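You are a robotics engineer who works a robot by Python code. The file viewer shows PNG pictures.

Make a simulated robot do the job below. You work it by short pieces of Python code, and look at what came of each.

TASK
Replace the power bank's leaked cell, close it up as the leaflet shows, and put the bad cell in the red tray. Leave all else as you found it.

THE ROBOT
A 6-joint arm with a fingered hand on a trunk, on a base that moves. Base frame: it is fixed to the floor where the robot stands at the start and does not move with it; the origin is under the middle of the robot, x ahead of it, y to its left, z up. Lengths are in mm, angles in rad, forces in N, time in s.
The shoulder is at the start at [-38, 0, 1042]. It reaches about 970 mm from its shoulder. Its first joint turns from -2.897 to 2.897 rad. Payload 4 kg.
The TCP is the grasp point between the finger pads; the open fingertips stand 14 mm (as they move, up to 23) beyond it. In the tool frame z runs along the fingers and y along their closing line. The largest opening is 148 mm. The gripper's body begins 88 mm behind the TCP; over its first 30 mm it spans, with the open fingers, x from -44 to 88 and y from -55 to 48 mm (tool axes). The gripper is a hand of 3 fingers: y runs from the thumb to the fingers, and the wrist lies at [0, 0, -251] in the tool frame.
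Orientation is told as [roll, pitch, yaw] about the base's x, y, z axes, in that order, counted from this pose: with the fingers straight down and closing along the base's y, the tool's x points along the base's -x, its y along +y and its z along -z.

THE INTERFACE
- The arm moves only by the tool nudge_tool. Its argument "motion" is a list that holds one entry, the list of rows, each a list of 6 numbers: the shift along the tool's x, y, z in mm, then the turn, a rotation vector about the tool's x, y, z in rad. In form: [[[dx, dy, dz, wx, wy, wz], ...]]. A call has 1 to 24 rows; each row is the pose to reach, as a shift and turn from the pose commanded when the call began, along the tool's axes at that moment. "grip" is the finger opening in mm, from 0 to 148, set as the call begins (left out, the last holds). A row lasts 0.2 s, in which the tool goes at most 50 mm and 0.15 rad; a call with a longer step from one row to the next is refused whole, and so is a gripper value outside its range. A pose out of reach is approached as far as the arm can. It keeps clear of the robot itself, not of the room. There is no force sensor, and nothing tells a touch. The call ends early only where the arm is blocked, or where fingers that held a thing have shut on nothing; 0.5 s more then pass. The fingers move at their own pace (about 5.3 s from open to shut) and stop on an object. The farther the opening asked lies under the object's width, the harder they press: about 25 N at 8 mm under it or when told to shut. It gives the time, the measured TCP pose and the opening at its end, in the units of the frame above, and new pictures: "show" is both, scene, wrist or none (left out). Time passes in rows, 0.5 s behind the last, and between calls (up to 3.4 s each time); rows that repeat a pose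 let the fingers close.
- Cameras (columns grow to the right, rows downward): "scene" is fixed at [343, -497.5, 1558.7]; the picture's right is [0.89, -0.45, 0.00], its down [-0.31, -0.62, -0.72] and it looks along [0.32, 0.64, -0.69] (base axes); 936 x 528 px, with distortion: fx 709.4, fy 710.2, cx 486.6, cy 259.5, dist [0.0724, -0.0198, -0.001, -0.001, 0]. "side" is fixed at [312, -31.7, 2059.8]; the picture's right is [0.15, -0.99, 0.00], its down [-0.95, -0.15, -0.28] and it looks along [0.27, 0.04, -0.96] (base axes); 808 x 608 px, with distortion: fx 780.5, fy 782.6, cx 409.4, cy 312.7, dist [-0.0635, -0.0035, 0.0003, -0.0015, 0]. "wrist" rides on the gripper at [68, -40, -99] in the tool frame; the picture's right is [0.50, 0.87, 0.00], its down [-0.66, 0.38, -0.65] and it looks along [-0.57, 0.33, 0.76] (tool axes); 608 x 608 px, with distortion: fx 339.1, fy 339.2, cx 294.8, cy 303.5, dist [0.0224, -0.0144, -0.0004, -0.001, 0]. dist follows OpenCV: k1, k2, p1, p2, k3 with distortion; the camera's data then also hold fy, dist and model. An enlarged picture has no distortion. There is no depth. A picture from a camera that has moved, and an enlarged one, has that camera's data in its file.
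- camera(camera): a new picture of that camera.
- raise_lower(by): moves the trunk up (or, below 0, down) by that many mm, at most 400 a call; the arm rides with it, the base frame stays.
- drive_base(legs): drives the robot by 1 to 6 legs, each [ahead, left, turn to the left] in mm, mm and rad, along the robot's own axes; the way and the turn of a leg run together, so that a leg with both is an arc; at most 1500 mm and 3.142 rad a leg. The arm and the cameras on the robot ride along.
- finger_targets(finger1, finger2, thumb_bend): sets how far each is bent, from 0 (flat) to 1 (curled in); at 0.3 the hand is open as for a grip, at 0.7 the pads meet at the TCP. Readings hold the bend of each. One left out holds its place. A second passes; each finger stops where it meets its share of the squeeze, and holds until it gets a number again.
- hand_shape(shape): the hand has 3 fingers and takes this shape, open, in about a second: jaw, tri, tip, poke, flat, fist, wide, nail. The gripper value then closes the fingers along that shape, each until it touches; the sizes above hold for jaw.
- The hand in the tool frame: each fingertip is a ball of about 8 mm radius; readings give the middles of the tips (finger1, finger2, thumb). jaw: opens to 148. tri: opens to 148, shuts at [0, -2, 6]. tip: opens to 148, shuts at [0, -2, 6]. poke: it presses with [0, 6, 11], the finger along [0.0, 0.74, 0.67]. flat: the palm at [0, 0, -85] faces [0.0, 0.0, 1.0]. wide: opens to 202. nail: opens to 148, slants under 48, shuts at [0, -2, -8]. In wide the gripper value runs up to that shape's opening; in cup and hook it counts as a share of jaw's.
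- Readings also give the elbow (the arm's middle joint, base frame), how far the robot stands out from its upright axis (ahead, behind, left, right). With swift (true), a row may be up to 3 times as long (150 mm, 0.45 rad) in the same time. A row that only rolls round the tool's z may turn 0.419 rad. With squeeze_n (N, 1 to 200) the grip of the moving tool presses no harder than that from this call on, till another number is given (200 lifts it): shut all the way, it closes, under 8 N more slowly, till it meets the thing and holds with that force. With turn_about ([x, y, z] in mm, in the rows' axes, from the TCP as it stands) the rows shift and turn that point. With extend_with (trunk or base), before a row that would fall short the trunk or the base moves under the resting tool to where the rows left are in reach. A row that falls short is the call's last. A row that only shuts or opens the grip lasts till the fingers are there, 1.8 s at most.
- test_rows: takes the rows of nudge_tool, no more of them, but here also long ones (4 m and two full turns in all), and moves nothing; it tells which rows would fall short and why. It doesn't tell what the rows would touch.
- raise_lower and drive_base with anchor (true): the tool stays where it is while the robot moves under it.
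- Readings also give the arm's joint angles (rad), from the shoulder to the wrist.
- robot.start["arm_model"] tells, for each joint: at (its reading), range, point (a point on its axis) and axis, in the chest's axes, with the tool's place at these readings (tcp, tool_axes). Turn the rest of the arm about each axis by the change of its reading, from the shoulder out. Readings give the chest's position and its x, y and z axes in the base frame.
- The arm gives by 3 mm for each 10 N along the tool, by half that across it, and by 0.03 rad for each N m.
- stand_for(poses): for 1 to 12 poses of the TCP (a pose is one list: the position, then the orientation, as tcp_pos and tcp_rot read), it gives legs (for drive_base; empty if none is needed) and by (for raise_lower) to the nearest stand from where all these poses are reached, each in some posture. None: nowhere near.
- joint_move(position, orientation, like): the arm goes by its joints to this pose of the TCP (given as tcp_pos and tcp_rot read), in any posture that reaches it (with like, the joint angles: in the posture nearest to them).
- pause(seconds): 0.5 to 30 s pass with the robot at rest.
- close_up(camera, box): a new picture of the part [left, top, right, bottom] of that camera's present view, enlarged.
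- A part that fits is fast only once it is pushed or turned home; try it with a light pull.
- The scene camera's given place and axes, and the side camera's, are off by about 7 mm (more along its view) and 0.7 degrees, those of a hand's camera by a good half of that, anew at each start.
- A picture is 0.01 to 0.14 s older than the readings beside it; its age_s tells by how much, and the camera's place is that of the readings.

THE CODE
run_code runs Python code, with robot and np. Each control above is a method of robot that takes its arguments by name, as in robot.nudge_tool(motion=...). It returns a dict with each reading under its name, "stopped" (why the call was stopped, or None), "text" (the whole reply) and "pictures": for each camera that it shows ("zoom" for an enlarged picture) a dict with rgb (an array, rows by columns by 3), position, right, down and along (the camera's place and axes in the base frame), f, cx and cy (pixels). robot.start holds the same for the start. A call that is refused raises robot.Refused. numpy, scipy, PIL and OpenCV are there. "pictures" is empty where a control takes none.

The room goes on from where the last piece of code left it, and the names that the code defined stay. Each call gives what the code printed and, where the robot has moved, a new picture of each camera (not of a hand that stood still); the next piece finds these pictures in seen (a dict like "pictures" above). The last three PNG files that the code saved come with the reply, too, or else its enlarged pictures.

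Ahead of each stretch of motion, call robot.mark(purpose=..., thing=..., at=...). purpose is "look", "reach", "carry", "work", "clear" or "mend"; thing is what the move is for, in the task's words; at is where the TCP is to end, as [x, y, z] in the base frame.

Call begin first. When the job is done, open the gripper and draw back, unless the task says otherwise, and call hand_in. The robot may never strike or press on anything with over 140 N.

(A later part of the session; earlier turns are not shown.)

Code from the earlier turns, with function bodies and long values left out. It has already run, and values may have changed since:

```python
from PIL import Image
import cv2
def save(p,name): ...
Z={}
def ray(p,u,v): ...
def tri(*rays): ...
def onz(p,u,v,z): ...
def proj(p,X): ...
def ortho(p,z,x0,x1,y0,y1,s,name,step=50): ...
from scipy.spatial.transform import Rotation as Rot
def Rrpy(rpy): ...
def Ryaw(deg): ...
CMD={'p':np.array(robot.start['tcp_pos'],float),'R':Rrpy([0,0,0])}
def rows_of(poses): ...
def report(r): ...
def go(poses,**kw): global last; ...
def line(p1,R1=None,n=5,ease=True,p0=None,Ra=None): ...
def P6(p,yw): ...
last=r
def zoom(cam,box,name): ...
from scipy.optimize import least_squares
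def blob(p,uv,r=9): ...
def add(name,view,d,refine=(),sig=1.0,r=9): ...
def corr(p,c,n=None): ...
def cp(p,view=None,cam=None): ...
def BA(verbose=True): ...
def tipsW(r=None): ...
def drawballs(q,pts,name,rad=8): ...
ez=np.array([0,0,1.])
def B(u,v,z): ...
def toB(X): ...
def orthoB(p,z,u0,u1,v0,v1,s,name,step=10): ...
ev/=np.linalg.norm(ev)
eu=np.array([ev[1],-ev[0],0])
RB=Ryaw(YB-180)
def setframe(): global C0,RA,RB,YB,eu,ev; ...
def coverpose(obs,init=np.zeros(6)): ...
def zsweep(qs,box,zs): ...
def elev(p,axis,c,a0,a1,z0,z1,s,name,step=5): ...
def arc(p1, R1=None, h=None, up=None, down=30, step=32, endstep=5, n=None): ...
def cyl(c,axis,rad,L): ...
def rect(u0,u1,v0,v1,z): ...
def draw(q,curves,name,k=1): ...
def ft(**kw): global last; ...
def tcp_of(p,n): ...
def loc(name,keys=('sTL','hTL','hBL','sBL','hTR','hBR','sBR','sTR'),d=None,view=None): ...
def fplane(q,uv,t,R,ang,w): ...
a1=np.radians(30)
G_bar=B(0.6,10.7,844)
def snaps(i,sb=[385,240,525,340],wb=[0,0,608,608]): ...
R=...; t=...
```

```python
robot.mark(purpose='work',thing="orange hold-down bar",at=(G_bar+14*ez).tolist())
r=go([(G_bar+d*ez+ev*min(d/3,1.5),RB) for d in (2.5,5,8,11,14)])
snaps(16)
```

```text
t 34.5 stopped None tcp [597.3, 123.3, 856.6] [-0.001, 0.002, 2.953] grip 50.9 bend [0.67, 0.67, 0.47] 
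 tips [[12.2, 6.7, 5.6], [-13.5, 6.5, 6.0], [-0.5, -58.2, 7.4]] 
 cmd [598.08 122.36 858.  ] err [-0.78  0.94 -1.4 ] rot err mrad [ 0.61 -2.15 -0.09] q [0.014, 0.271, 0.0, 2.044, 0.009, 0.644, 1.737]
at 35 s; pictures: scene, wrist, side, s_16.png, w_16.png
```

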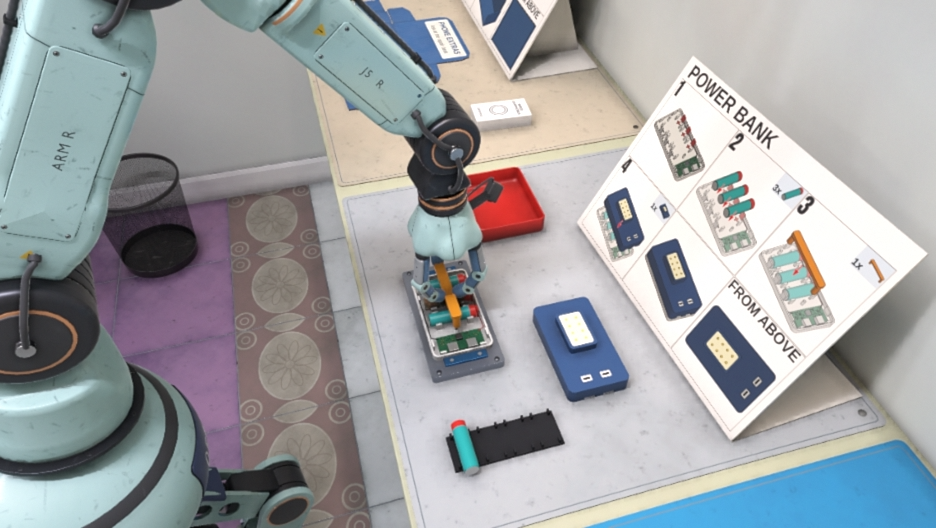

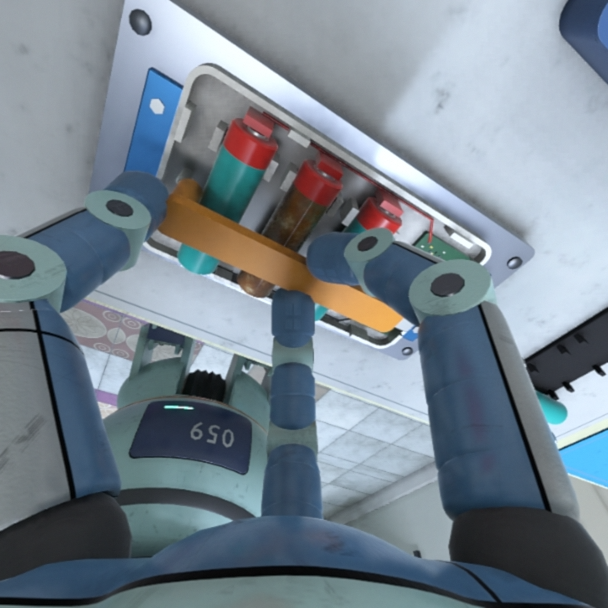

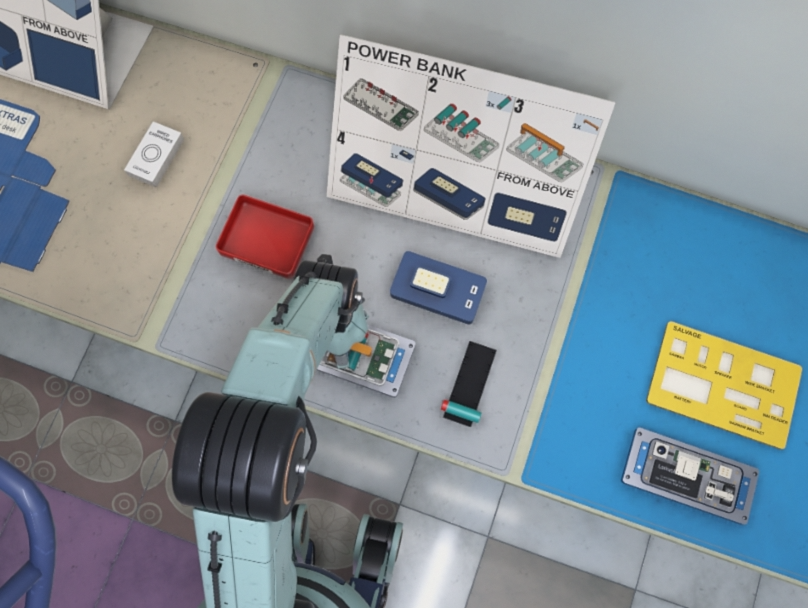

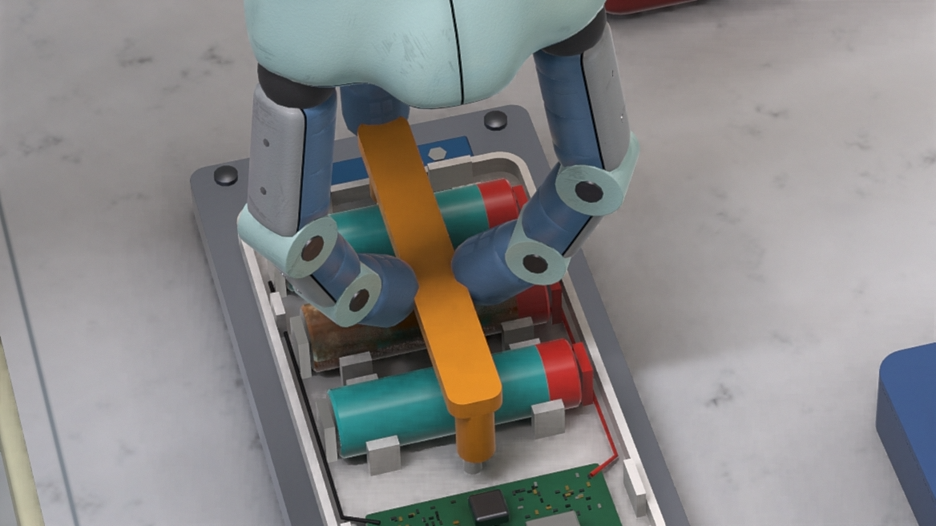

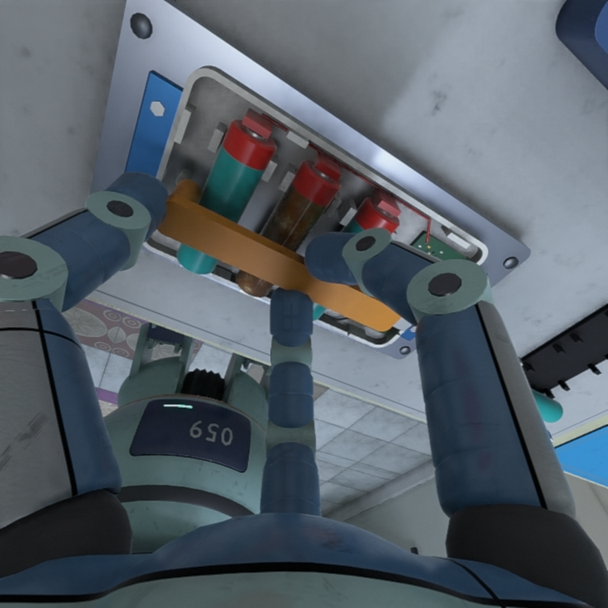

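```python
from scipy.spatial import ConvexHull
def rrect(hu,hv,rc,n=6):
    out=[]
    for su,sv_,a0 in [(1,1,0),(-1,1,90),(-1,-1,180),(1,-1,270)]:
        for a in np.radians(np.linspace(a0,a0+90,n)): out.append([su*(hu-rc)+rc*np.cos(a),sv_*(hv-rc)+rc*np.sin(a)])
    return np.array(out)
def prism(xy,z0,z1): return np.vstack([np.c_[xy,np.full(len(xy),z0)],np.c_[xy,np.full(len(xy),z1)]])
def circ(r,c=(0,0),n=24): t=np.arange(n)*2*np.pi/n;return np.c_[c[0]+r*np.cos(t),c[1]+r*np.sin(t)]
BARP=np.array([7,52,3.8,4.7,45.8,4.8,23.])
def barmodel(P=None):
    hu,hv,rc,th,lv,lr,H=BARP if P is None else P
    return [prism(rrect(hu,hv,rc),0,-th),prism(circ(lr,(0,lv)),-th,-H),prism(circ(lr,(0,-lv)),-th,-H)]
def hsv(q): return cv2.cvtColor(cv2.GaussianBlur(q['rgb'],(0,0),0.6),cv2.COLOR_RGB2HSV).astype(int)
def edgepts(q,m,minarea=150):
    h=hsv(q);fing=((h[...,0]>98)&(h[...,0]<116)&(h[...,1]>75)).astype(np.uint8)
    fing=cv2.dilate(cv2.morphologyEx(fing,cv2.MORPH_OPEN,np.ones((3,3))),np.ones((9,9)))
    m=cv2.morphologyEx(m.astype(np.uint8),cv2.MORPH_OPEN,np.ones((3,3)))
    cs,_=cv2.findContours(m,cv2.RETR_EXTERNAL,cv2.CHAIN_APPROX_NONE)
    P=np.vstack([c[:,0] for c in cs if cv2.contourArea(c)>minarea]);return P[fing[P[:,1],P[:,0]]==0][::2].astype(float)
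def orange(q):
    h=hsv(q);return (h[...,0]>=12)&(h[...,0]<=21)&(h[...,1]>125)&(h[...,2]>45)
def sdist(q,parts,P):
    d=[]
    for X in parts:
        e=ConvexHull(proj(q,X)).equations;d.append((P@e[:,:2].T+e[:,2]).max(1))
    return np.min(d,0)
def place(parts,x):
    E=np.c_[eu,ev,ez];R=E@Rot.from_rotvec(np.radians(x[3:6])).as_matrix();return [X@R.T+B(*x[:3]) for X in parts]
def fit(qs,model,maskf,x0,free=range(6),shape=None,gates=(14,6,3),out=True):
    x=np.r_[np.array(x0,float),[] if shape is None else shape];free=list(free)+list(range(6,len(x)));Ps=[edgepts(q,maskf(q)) for q in qs]
    M=lambda x: place(model(x[6:] if shape is not None else None),x)
    for g in gates:
        Pg=[P[np.abs(sdist(q,M(x),P))<g] for q,P in zip(qs,Ps)];xs=x.copy()
        def f(y):
            z=x.copy();z[free]=y;parts=M(z);return np.r_[np.concatenate([sdist(q,parts,P)+0.5 for q,P in zip(qs,Pg)]),0.3*(y-xs[free])]
        s=least_squares(f,x[free],loss='cauchy',f_scale=g/4,diff_step=None);x[free]=s.x
    print('fit',x,'n',[len(P) for P in Pg],'rms',np.sqrt(np.mean(s.fun**2)).round(2))
    if out:
        for i,(q,P) in enumerate(zip(qs,Pg)):
            im=q['rgb'].copy()
            for X in M(x):
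                uv=proj(q,X);cv2.polylines(im,[np.round(uv[ConvexHull(uv).vertices]*16).astype(np.int32)],True,(255,255,0),1,cv2.LINE_AA,4)
            im[P[:,1].astype(int),P[:,0].astype(int)]=(255,0,255);Image.fromarray(im).save('f%d.png'%i)
    return x
x=fit([cp(Z['w_12z'],'w12'),cp(Z['in2']),cp(Z['w_14'],'w_14')],barmodel,orange,[0,17,840,0,0,0],free=[0,1,2,5],shape=BARP,gates=(5,3),out=False)
BAR0=x[:6];BARP=x[6:]
t,R=loc('w_16',d={'sTL':(141,26),'hTL':blob(Z['w_16'],(158,109),12),'sBR':(405,350),'sTR':(511,263)})
xb=fit([cp(Z['w_16'],'w_16'),cp(Z['s_16'])],barmodel,orange,[0,14,851,0,0,0])
```

```text
fit [  0.26  17.12 840.34   0.     0.     0.02   6.88  51.62   3.95   4.9   45.85   4.34  26.12] n [415, 433, 229] rms 1.0
vis tcp B [  0.27  12.77 858.21] cmd B [  0.6  12.2 858. ] read B [ -0.35  12.97 856.6 ] rot [ 2.89 -1.49 -1.22] res [ 0.13 -0.36  0.07  0.05 -0.    0.62 -0.28  0.01]
fit [  0.33  12.86 852.38   0.3   -0.95   0.03] n [157, 271] rms 1.04
at 35 s; pictures: f0.png, f1.png
```

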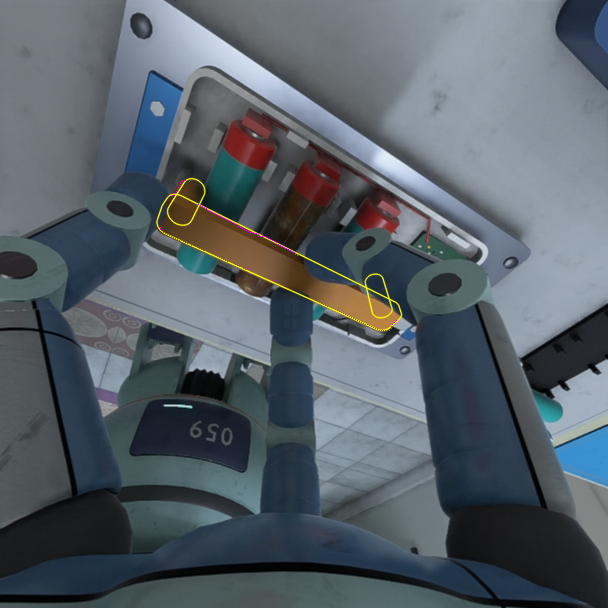

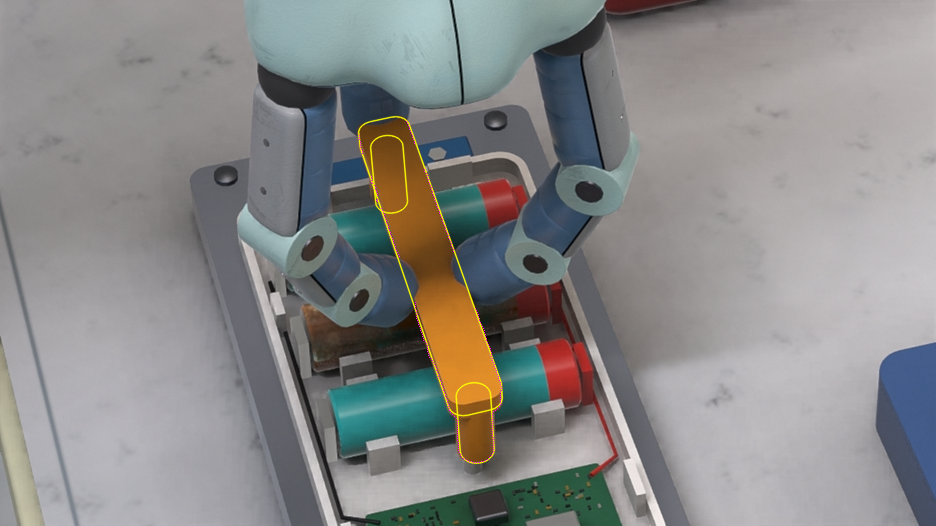

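```python
robot.mark(purpose='carry',thing="orange hold-down bar",at=B(0,190,833).tolist())
p0=CMD['p'].copy();first=[(B(0.6,14.2,860),RB)]
CMD['p']=first[0][0];rest=arc(B(0,190,838),RB,h=890,step=26);CMD['p']=p0
r=go(first+rest)
print(proj(cp(robot.start['pictures']['scene'],'scene'),B(0,190,825)))
snaps(17,[355,165,495,270])
zoom('scene',[405,262,495,335],'in3');
```

```text
t 37.9 stopped None tcp [631.3, 297.4, 837.8] [0.001, 0.002, 2.953] grip 50.3 bend [0.67, 0.67, 0.47] 
 tips [[12.2, 6.7, 5.6], [-13.5, 6.5, 6.0], [0.0, -57.3, 8.2]] 
 cmd [630.81 297.12 838.  ] err [ 0.49  0.28 -0.2 ] rot err mrad [-1.36 -1.78 -0.09] q [-0.358, 0.44, 0.0, 1.826, -0.098, 0.71, 2.183]
[[420.05 221.03]]
at 38 s; pictures: scene, wrist, side, s_17.png, w_17.png, in3.png
```

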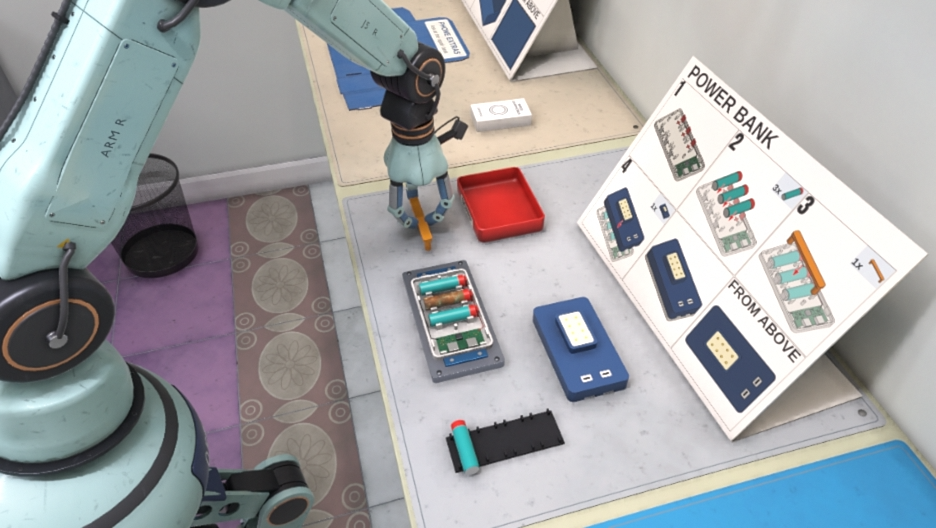

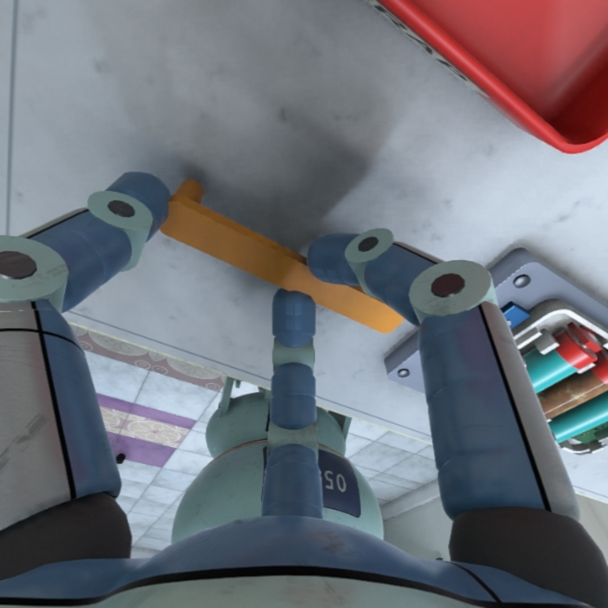

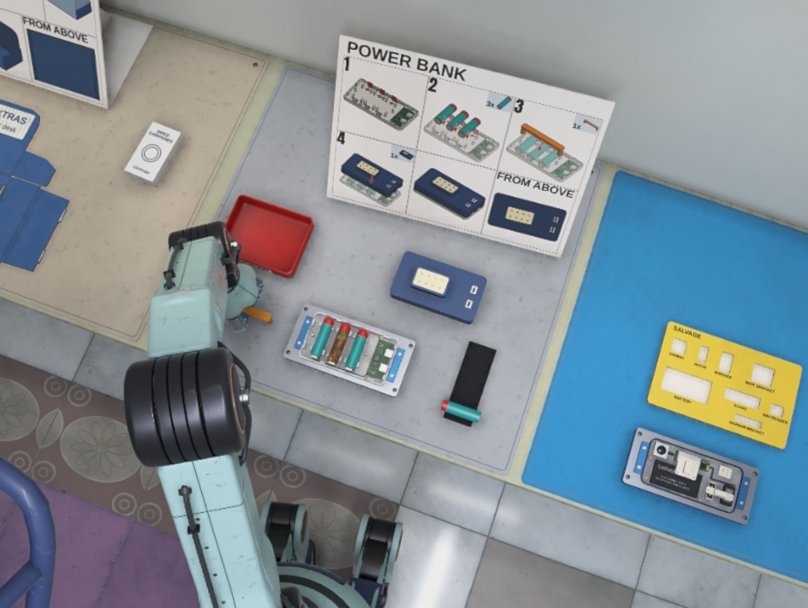

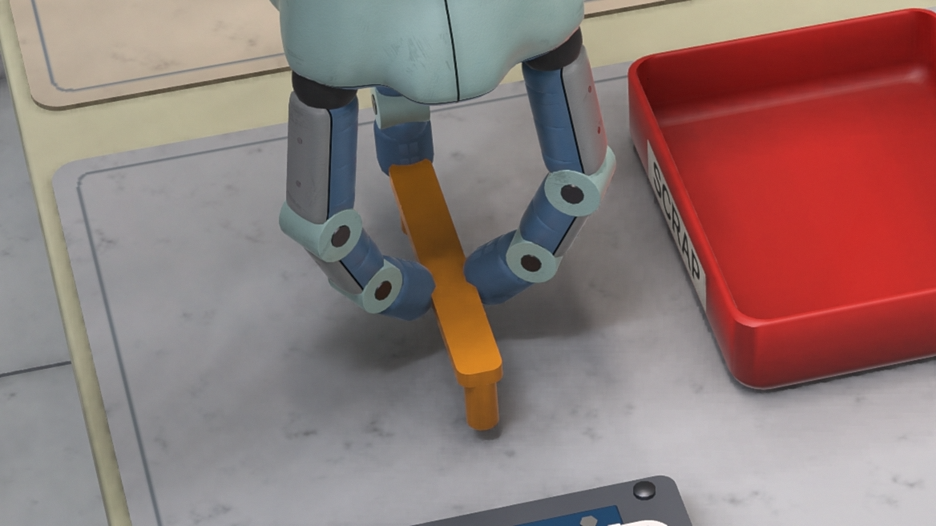

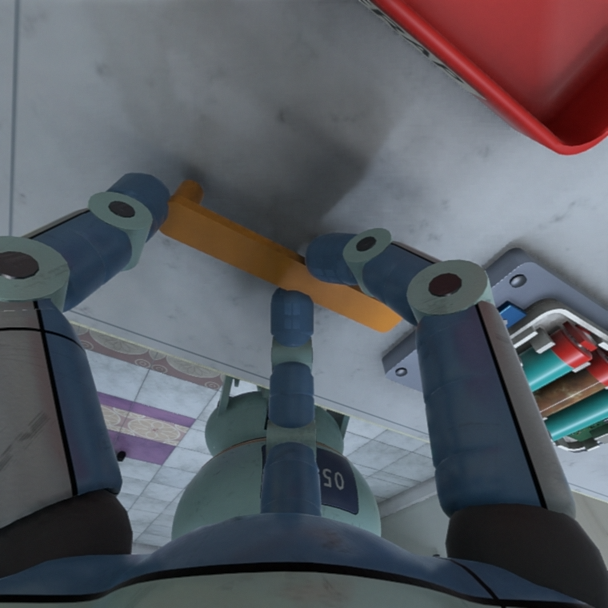

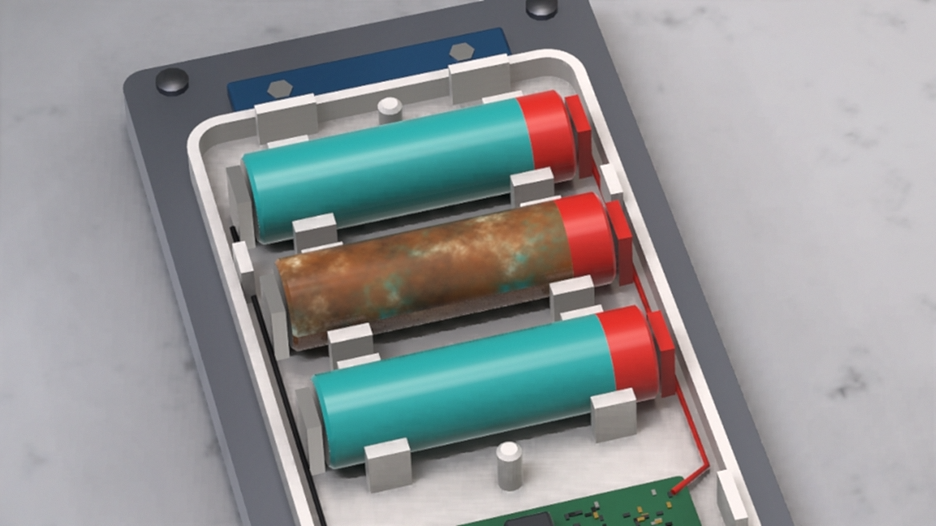

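```python
zoom('wrist',[130,130,420,420],'w_17z')
zoom('side',[195,265,330,366],'sd_17')
t,R=loc('w_17',d={'sTL':(517,281),'sBL':(401,372)})
xb=fit([cp(Z['w_17z'],'w_17'),cp(Z['s_17']),cp(Z['sd_17'])],barmodel,orange,[0,190,832,0,0,0],shape=BARP)
zsweep([cp(Z['w_17'],'w_17'),cp(Z['s_17'])],(30,70,110,135),np.arange(796,812,0.25))
zoom('side',[283,300,418,401],'sd_in');
```

```text
vis tcp B [  1.07 190.04 838.06] cmd B [  0. 190. 838.] read B [  0.43 190.36 837.8 ] rot [-0.72  0.32  0.46] res [ 0.27 -0.18 -0.26  0.05]
fit [  0.97 189.74 832.82  -0.16   0.37   0.14   6.67  51.84   3.89   5.67  46.72   4.37  25.28] n [383, 221, 153] rms 0.63
z 802.0 0.39103358231045565
at 38 s; pictures: f1.png, f2.png, sd_in.png
```

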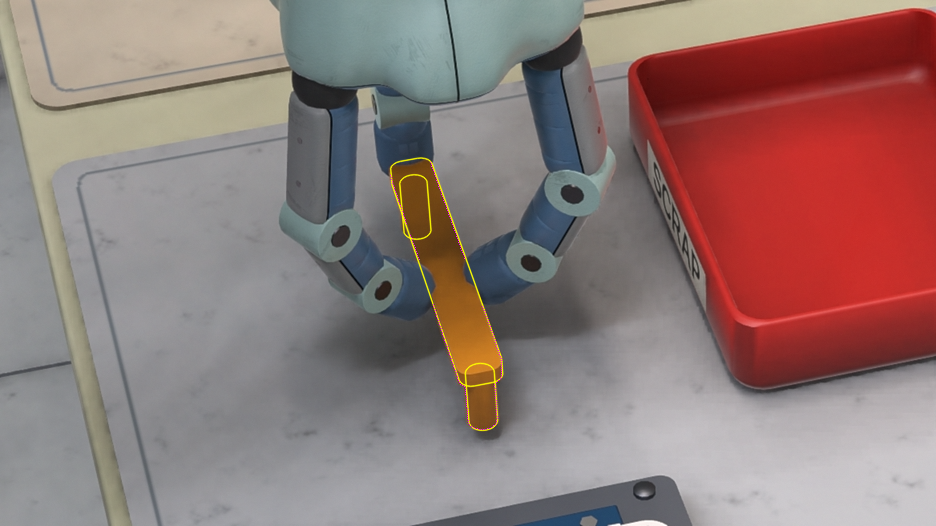

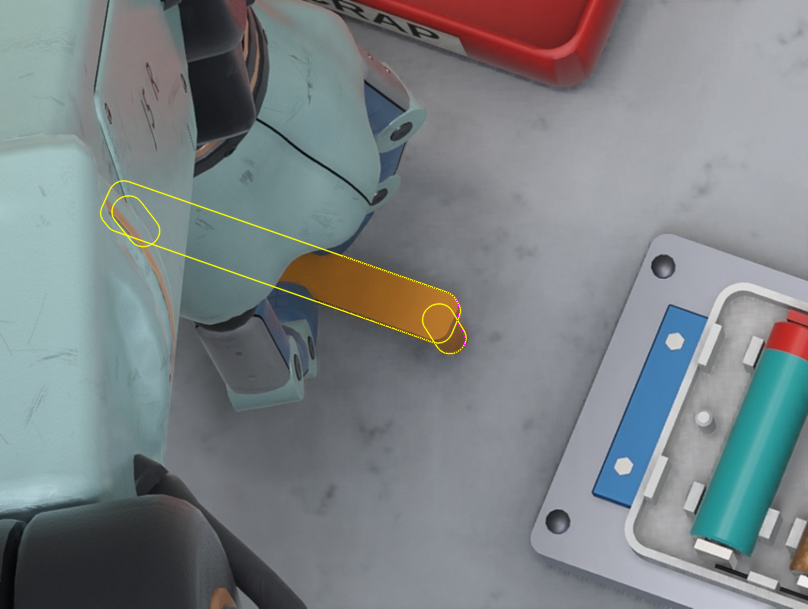

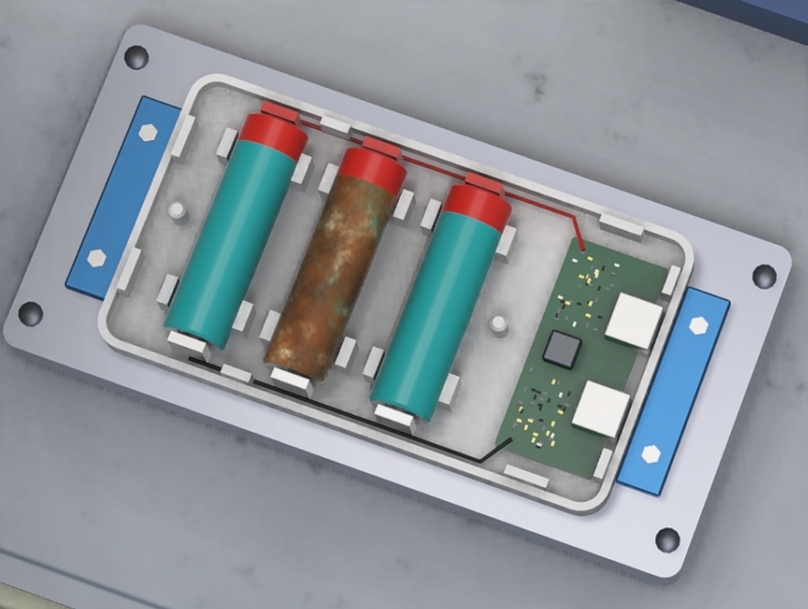

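```python
for a,b in [((177,210),(389,104)),((498,323),(509,449))]:
    X,e=tri(ray(cp(Z['sd_in']),*a),ray(cp(Z['in3']),*b));print('peg top',toB(X),e)
print('peg foot front',toB(onz(cp(Z['in3']),511,489,816)))
BARP=xb[6:]
PARK_bar=B(0,190,832)
r=go([(B(0,190,835),RB),(B(0,190,833),RB),(PARK_bar,RB)])
snaps(18,[355,165,495,270],[130,130,420,420])
xb=fit([cp(Z['w_18']),cp(Z['s_18'])],barmodel,orange,[1,190,827,0,0,0],out=False)
```

```text
peg top [ -0.23  63.63 825.69] [0.2, 0.2]
peg top [ -0.1  -30.19 825.64] [0.32, 0.32]
peg foot front [ -0.1 -31.7 816. ]
t 38.7 stopped None tcp [630.4, 297.6, 832.2] [0.001, 0.002, 2.953] grip 50.3 bend [0.67, 0.67, 0.47] 
 tips [[12.2, 6.7, 5.6], [-13.5, 6.5, 6.0], [0.0, -57.3, 8.2]] 
 cmd [630.81 297.12 832.  ] err [-0.41  0.48  0.2 ] rot err mrad [-1.36 -1.78 -0.09] q [-0.358, 0.449, 0.0, 1.827, -0.099, 0.696, 2.183]
fit [  0.42 188.46 829.13   0.09   0.21   0.14] n [361, 227] rms 0.77
at 39 s; pictures: scene, wrist, side, s_18.png, w_18.png
```

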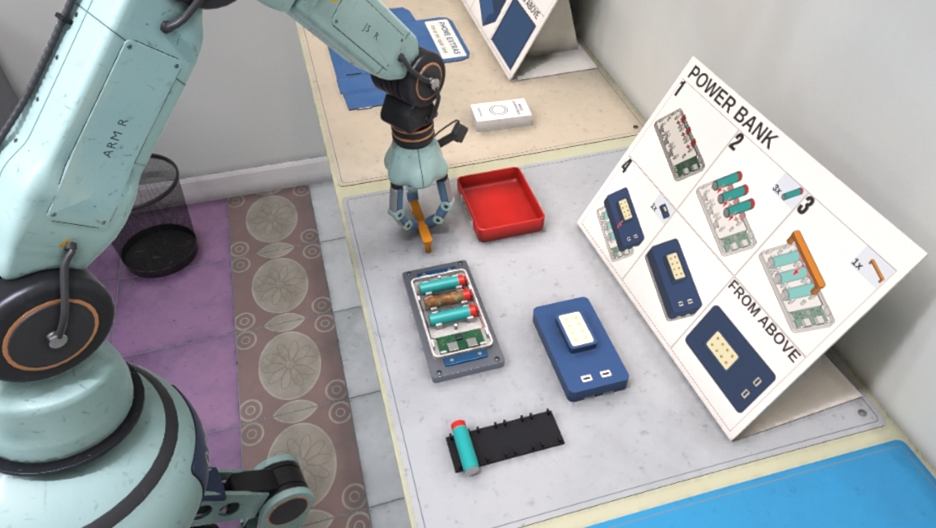

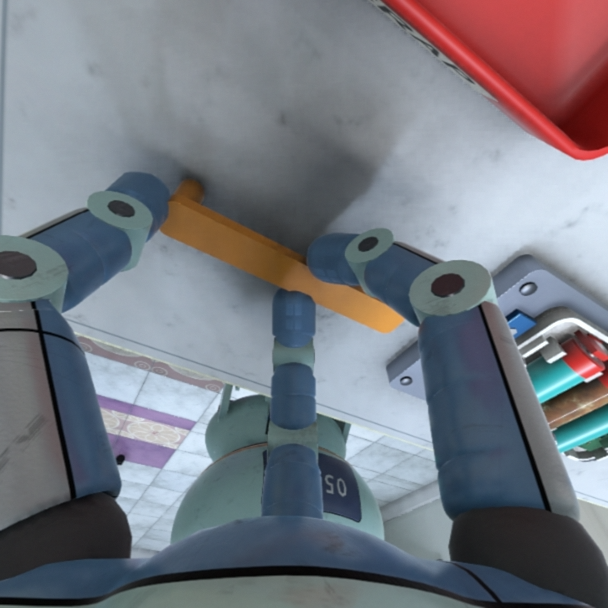

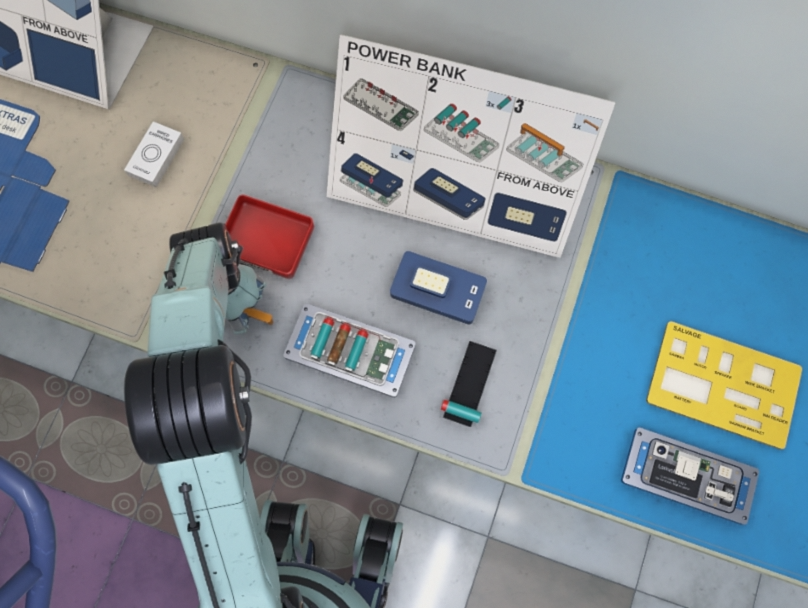

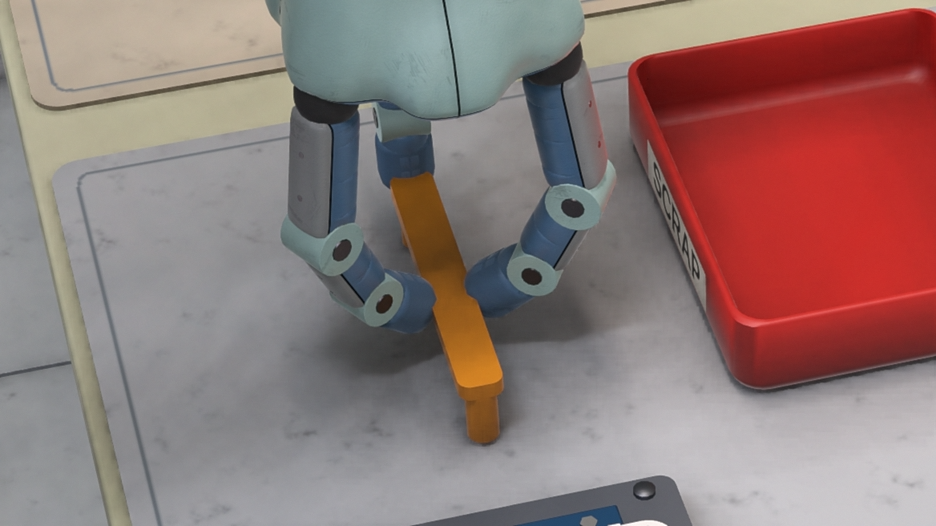

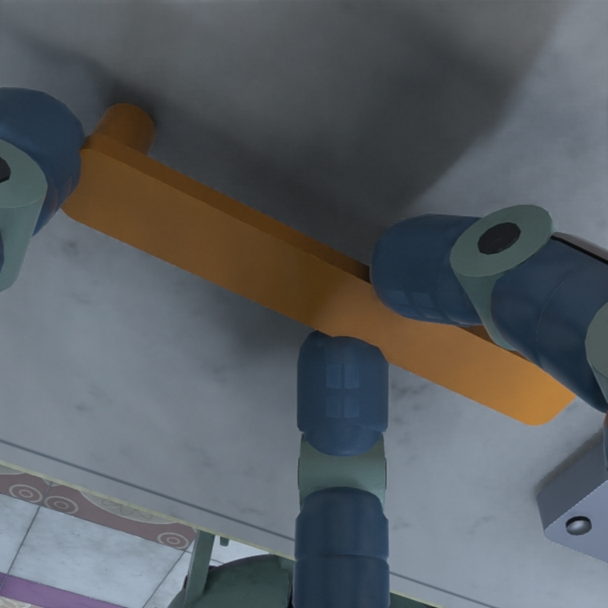

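```python
robot.mark(purpose='clear',thing="orange hold-down bar",at=B(0,190,870).tolist())
r=ft(thumb_bend=0.37)
r=ft(finger1=0.625,finger2=0.625)
snaps(19,[355,165,495,270],[130,130,420,420])
t,R=loc('w_19',d={'sBL':(579,526)})
xb=fit([cp(Z['w_19'],'w_19'),cp(Z['s_19'])],barmodel,orange,[1,190,827,0,0,0],out=False)
```

```text
t 39.5 stopped None tcp [630.4, 297.6, 832.1] [0.001, 0.002, 2.953] grip 68.8 bend [0.68, 0.68, 0.36] 
 tips [[11.9, 4.2, 4.3], [-12.0, 3.1, 5.7], [-0.1, -78.5, 5.4]] 
 cmd [630.81 297.12 832.  ] err [-0.41  0.48  0.1 ] rot err mrad [-1.36 -1.78 -0.09] q [-0.358, 0.449, 0.0, 1.827, -0.099, 0.696, 2.183]
t 40.6 stopped None tcp [630.4, 297.6, 832.2] [0.001, 0.002, 2.953] grip 69.7 bend [0.62, 0.62, 0.39] 
 tips [[19.9, 12.0, 6.0], [-20.8, 11.4, 6.4], [0.2, -70.8, 6.2]] 
 cmd [630.81 297.12 832.  ] err [-0.41  0.48  0.2 ] rot err mrad [-1.36 -1.78 -0.09] q [-0.358, 0.449, 0.0, 1.827, -0.099, 0.696, 2.183]
vis tcp B [  0.05 189.78 831.84] cmd B [  0. 190. 832.] read B [ -0.49 190.39 832.2 ] rot [-1.55 -0.75  1.49] res [-0.03 -0.14]
fit [  0.93 191.75 826.23   0.14   0.81  -0.92] n [525, 283] rms 0.7
at 41 s; pictures: scene, wrist, side, s_19.png, w_19.png
```

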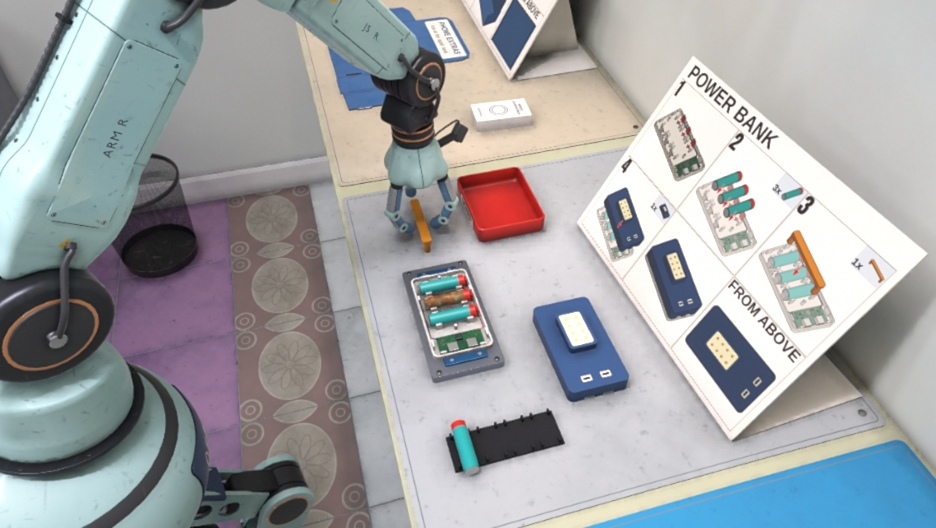

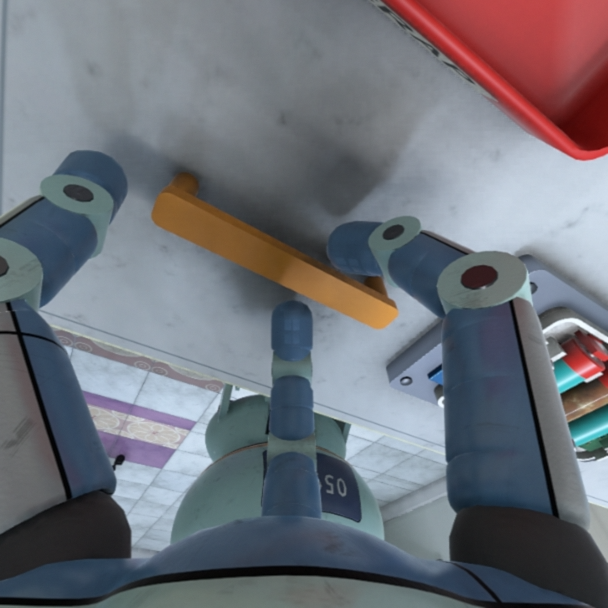

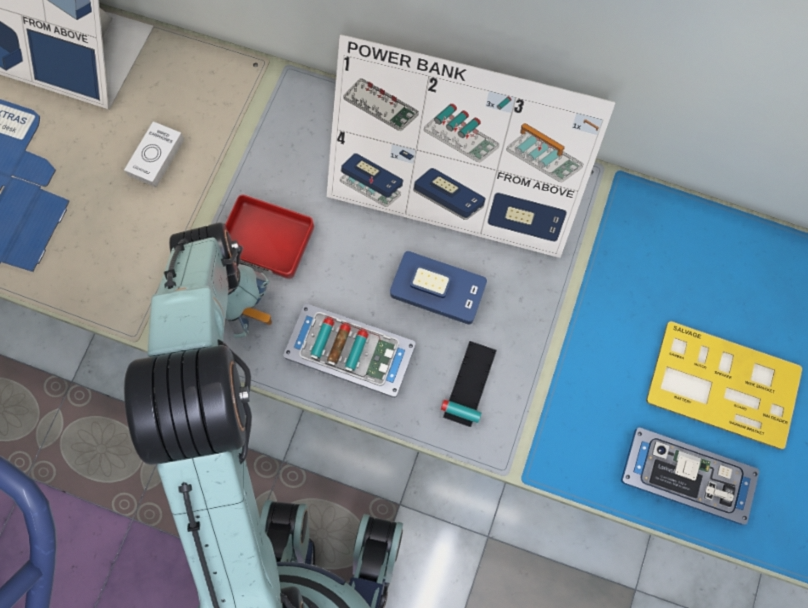

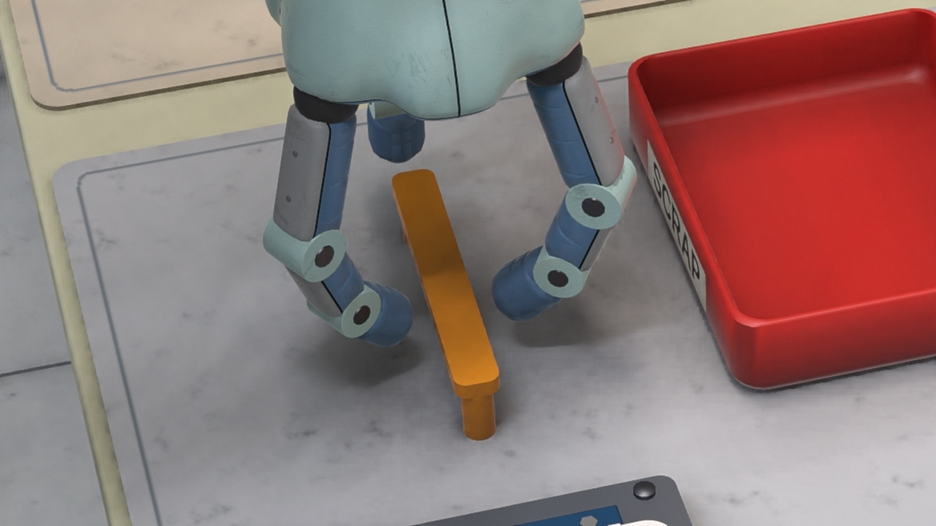

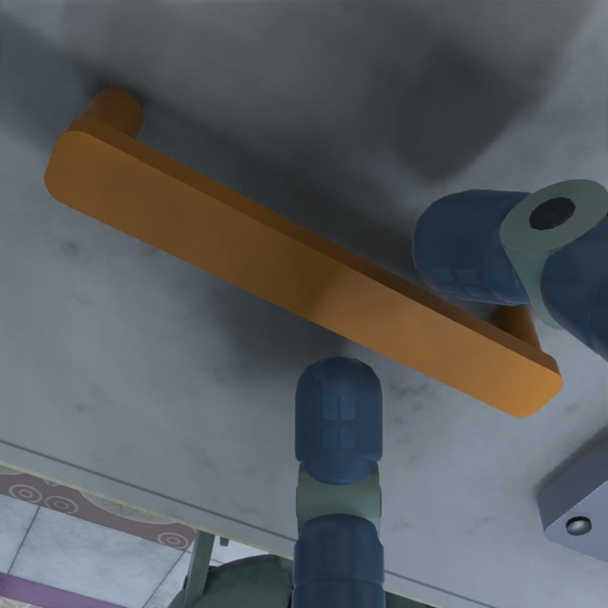

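```python
BAR_parked=xb.copy()
RC=Rot.from_rotvec(eu*np.radians(2.5)).as_matrix()@RB
robot.mark(purpose='reach',thing="leaked cell",at=B(0,8,839.5).tolist())
r=go(arc(B(0,8,858),RC,h=880,step=30),squeeze_n=9)
r=ft(finger1=0.675,finger2=0.675,thumb_bend=0.615)
snaps(20)
zoom('wrist',[170,110,430,370],'w_20z');
```

```text
t 43.2 stopped None tcp [596.5, 119.2, 857.2] [-0.041, -0.001, 2.953] grip 71.6 bend [0.62, 0.62, 0.38] 
 tips [[19.9, 12.0, 6.0], [-19.6, 11.2, 6.1], [0.4, -73.3, 6.1]] 
 cmd [596.71 118.35 858.  ] err [-0.21  0.85 -0.8 ] rot err mrad [-2.4   1.48 -0.09] q [0.047, 0.267, 0.0, 2.053, 0.084, 0.635, 1.641]
t 44.5 stopped None tcp [596.5, 119.3, 857.5] [-0.041, 0.001, 2.953] grip 29.5 bend [0.67, 0.67, 0.56] 
 tips [[11.5, 7.1, 5.4], [-11.9, 7.1, 5.8], [-0.6, -35.7, 7.4]] 
 cmd [596.71 118.35 858.  ] err [-0.21  0.95 -0.5 ] rot err mrad [-2.77 -0.49 -0.09] q [0.047, 0.265, 0.0, 2.053, 0.084, 0.635, 1.642]
at 44 s; pictures: scene, wrist, side, s_20.png, w_20.png, w_20z.png
```

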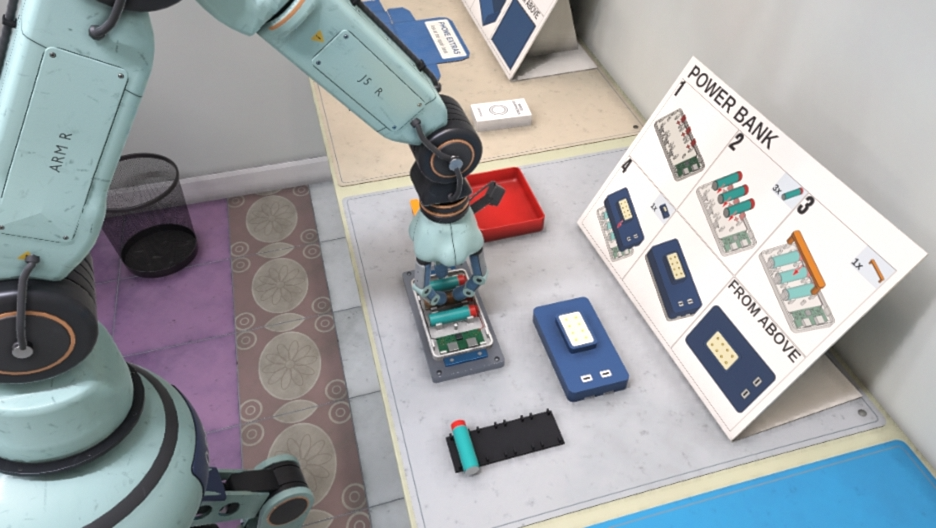

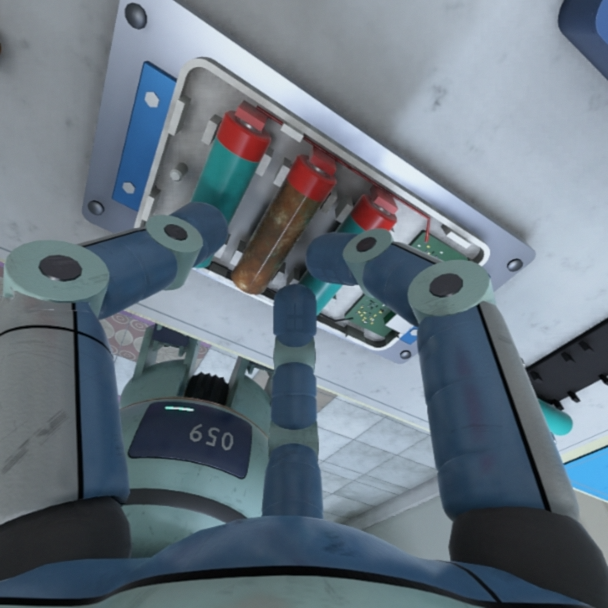

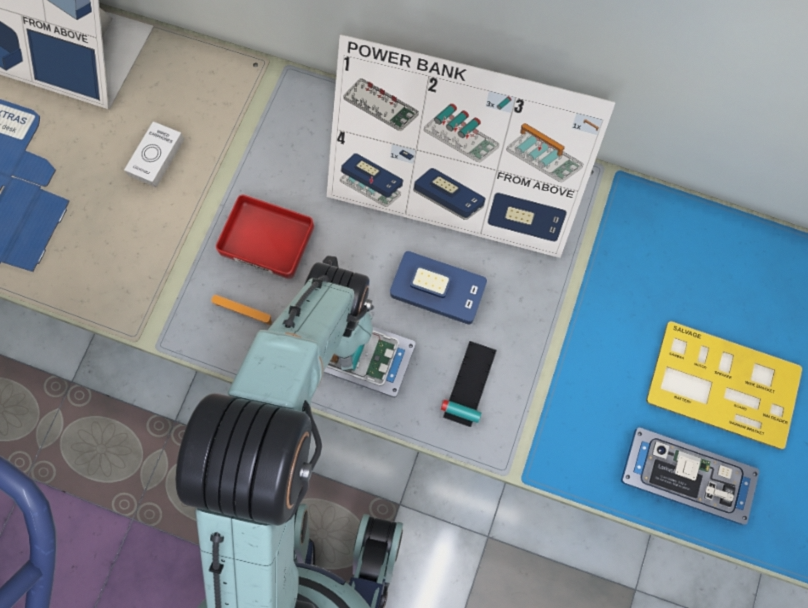

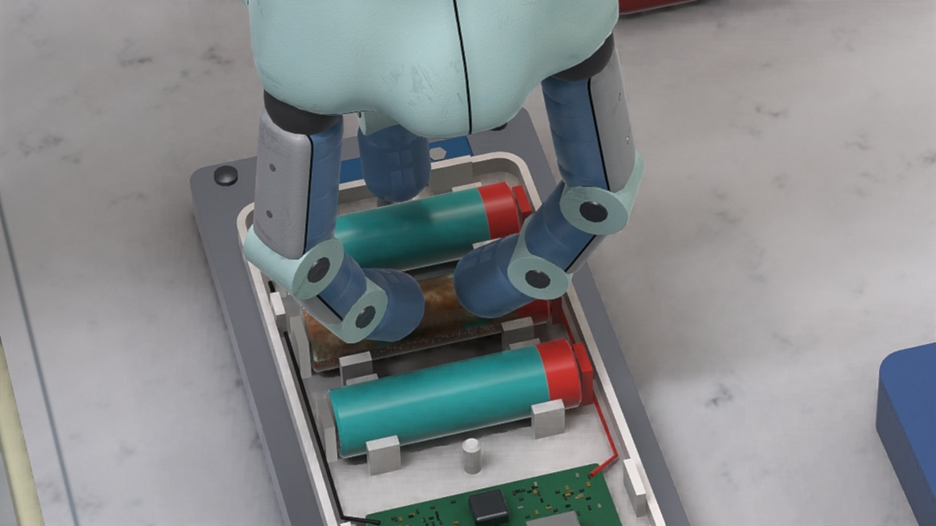

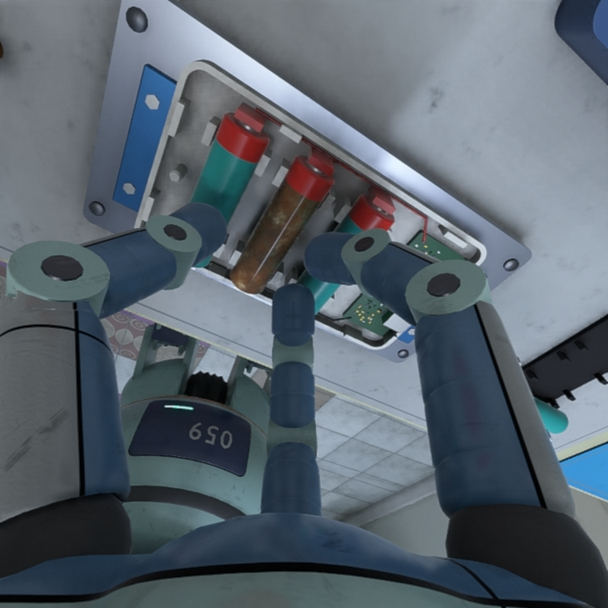

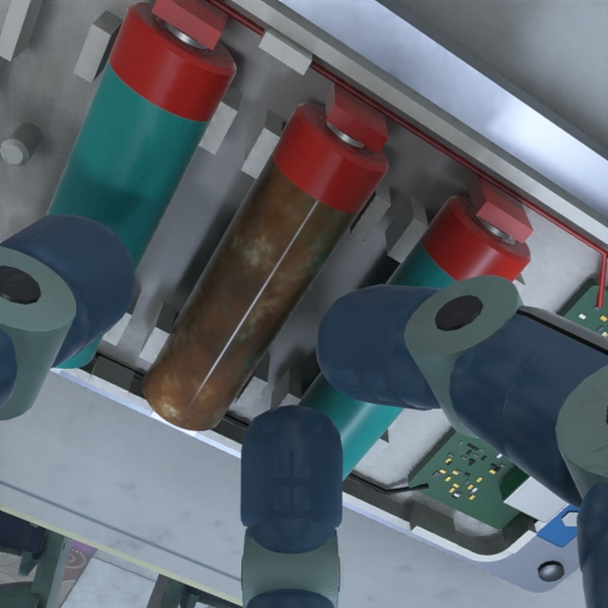

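```python
t,R=loc('w_20',d={'sTL':(137,19),'hTL':blob(Z['w_20'],(152,102),12),'hBL':blob(Z['w_20'],(129,189),10),'sBL':(97,208),'sBR':(403,353),'sTR':(511,265)})
def cellmodel(P=None):
    rad,L=(9.,64.) if P is None else P
    c=circ(rad,n=32);c2=circ(rad-0.8,n=32)
    return [np.vstack([np.c_[np.full(32,s*(L/2-0.8)),c] for s in (1,-1)]+[np.c_[np.full(32,s*L/2),c2] for s in (1,-1)])]
def teal(q):
    h=hsv(q);return (h[...,0]>=80)&(h[...,0]<=97)&(h[...,1]>95)&(h[...,2]>25)
for v in (-13.3,46.7):
    fit([cp(Z['sd_in']),cp(Z['in3']),cp(Z['w_20z'],'w_20')],cellmodel,teal,[0,v,825.7,0,0,0],free=[1,2,5],shape=[9,64],gates=(5,2.5),out=False)
orthoB(cp(Z['sd_in']),826,-45,45,-45,80,8,'o1.png',5)
cv=[]
for v in (-13.3,16.7,46.7): cv+=cyl(B(0,v,825.7),eu,9,64)
draw(cp(Z['w_20z'],'w_20'),cv,'d1.png',1.5)
print([fplane(cp(Z['w_20'],'w_20'),a,t,R,a1,-8.5) for a in [(364,244),(443,285)]],[fplane(cp(Z['w_20'],'w_20'),a,t,R,-np.pi/2,8.5) for a in [(175,232),(62,267)]])
```

```text
vis tcp B [ -0.09   8.33 858.3 ] cmd B [  0.   8. 858.] read B [ -0.38   8.9  857.5 ] rot [-3.2  -2.81  0.48] res [-0.1  -0.12  0.34 -0.21  0.19  0.08 -0.23  0.24  0.04  0.67 -0.29 -0.25]
fit [  0.   -13.51 826.18   0.     0.     0.1    8.43  63.6 ] n [191, 249, 63] rms 0.72
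fit [  0.    46.46 825.33   0.     0.     0.15   8.73  62.92] n [189, 146, 152] rms 0.64
[array([30.9 , -8.83]), array([ 45.38, -38.67])] [array([ 43.63, -13.33]), array([ 59.61, -42.43])]
at 44 s; pictures: o1.png, d1.png
```

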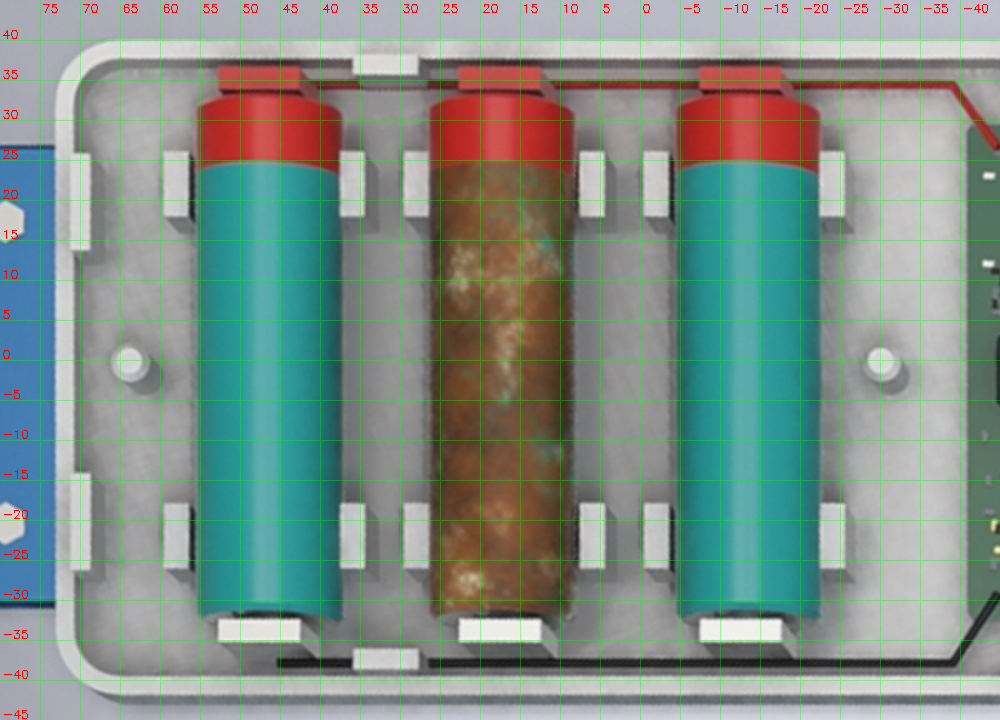

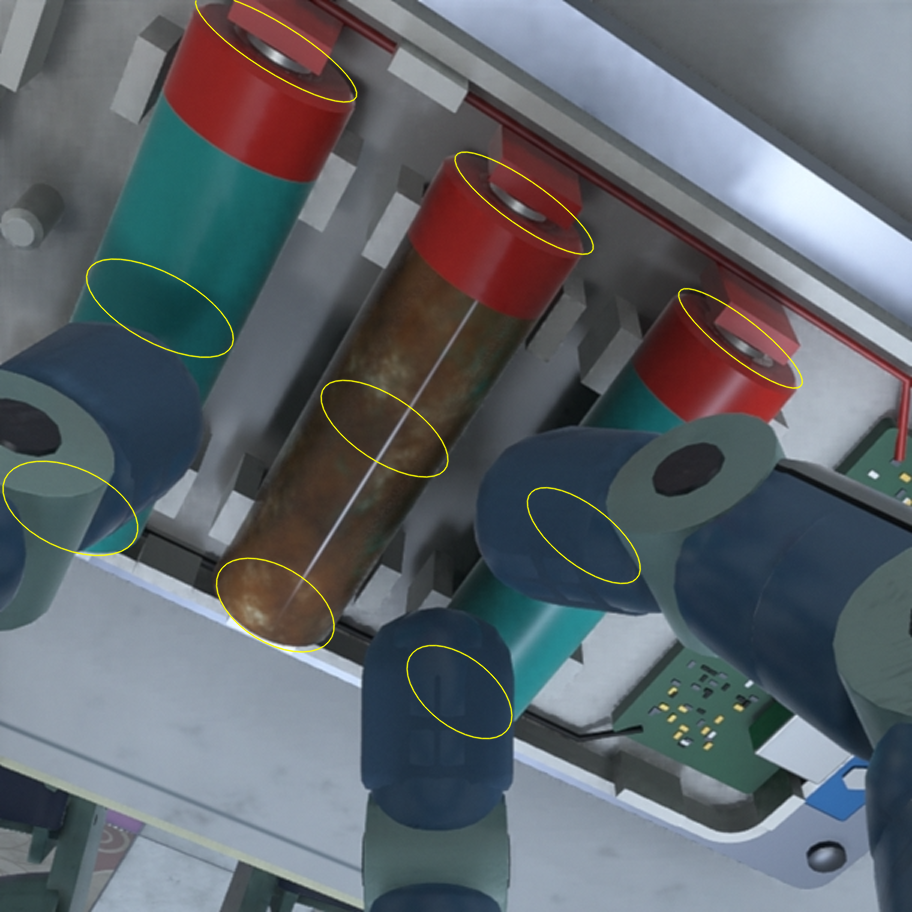

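```python
G_cell=B(0,8.6,838.5)
r=go(line(G_cell,RB,n=5))
snaps(21)
zoom('wrist',[170,110,430,370],'w_21z');
```

```text
t 46.0 stopped None tcp [597.0, 119.1, 837.7] [-0.002, -0.002, 2.953] grip 17.4 bend [0.67, 0.67, 0.61] 
 tips [[11.5, 7.1, 5.4], [-11.9, 7.1, 5.8], [0.1, -23.5, 5.5]] 
 cmd [596.82 118.94 838.5 ] err [ 0.18  0.16 -0.8 ] rot err mrad [ 2.34  1.59 -0.09] q [0.021, 0.311, 0.0, 2.051, 0.01, 0.599, 1.726]
at 46 s; pictures: scene, wrist, side, s_21.png, w_21.png, w_21z.png
```

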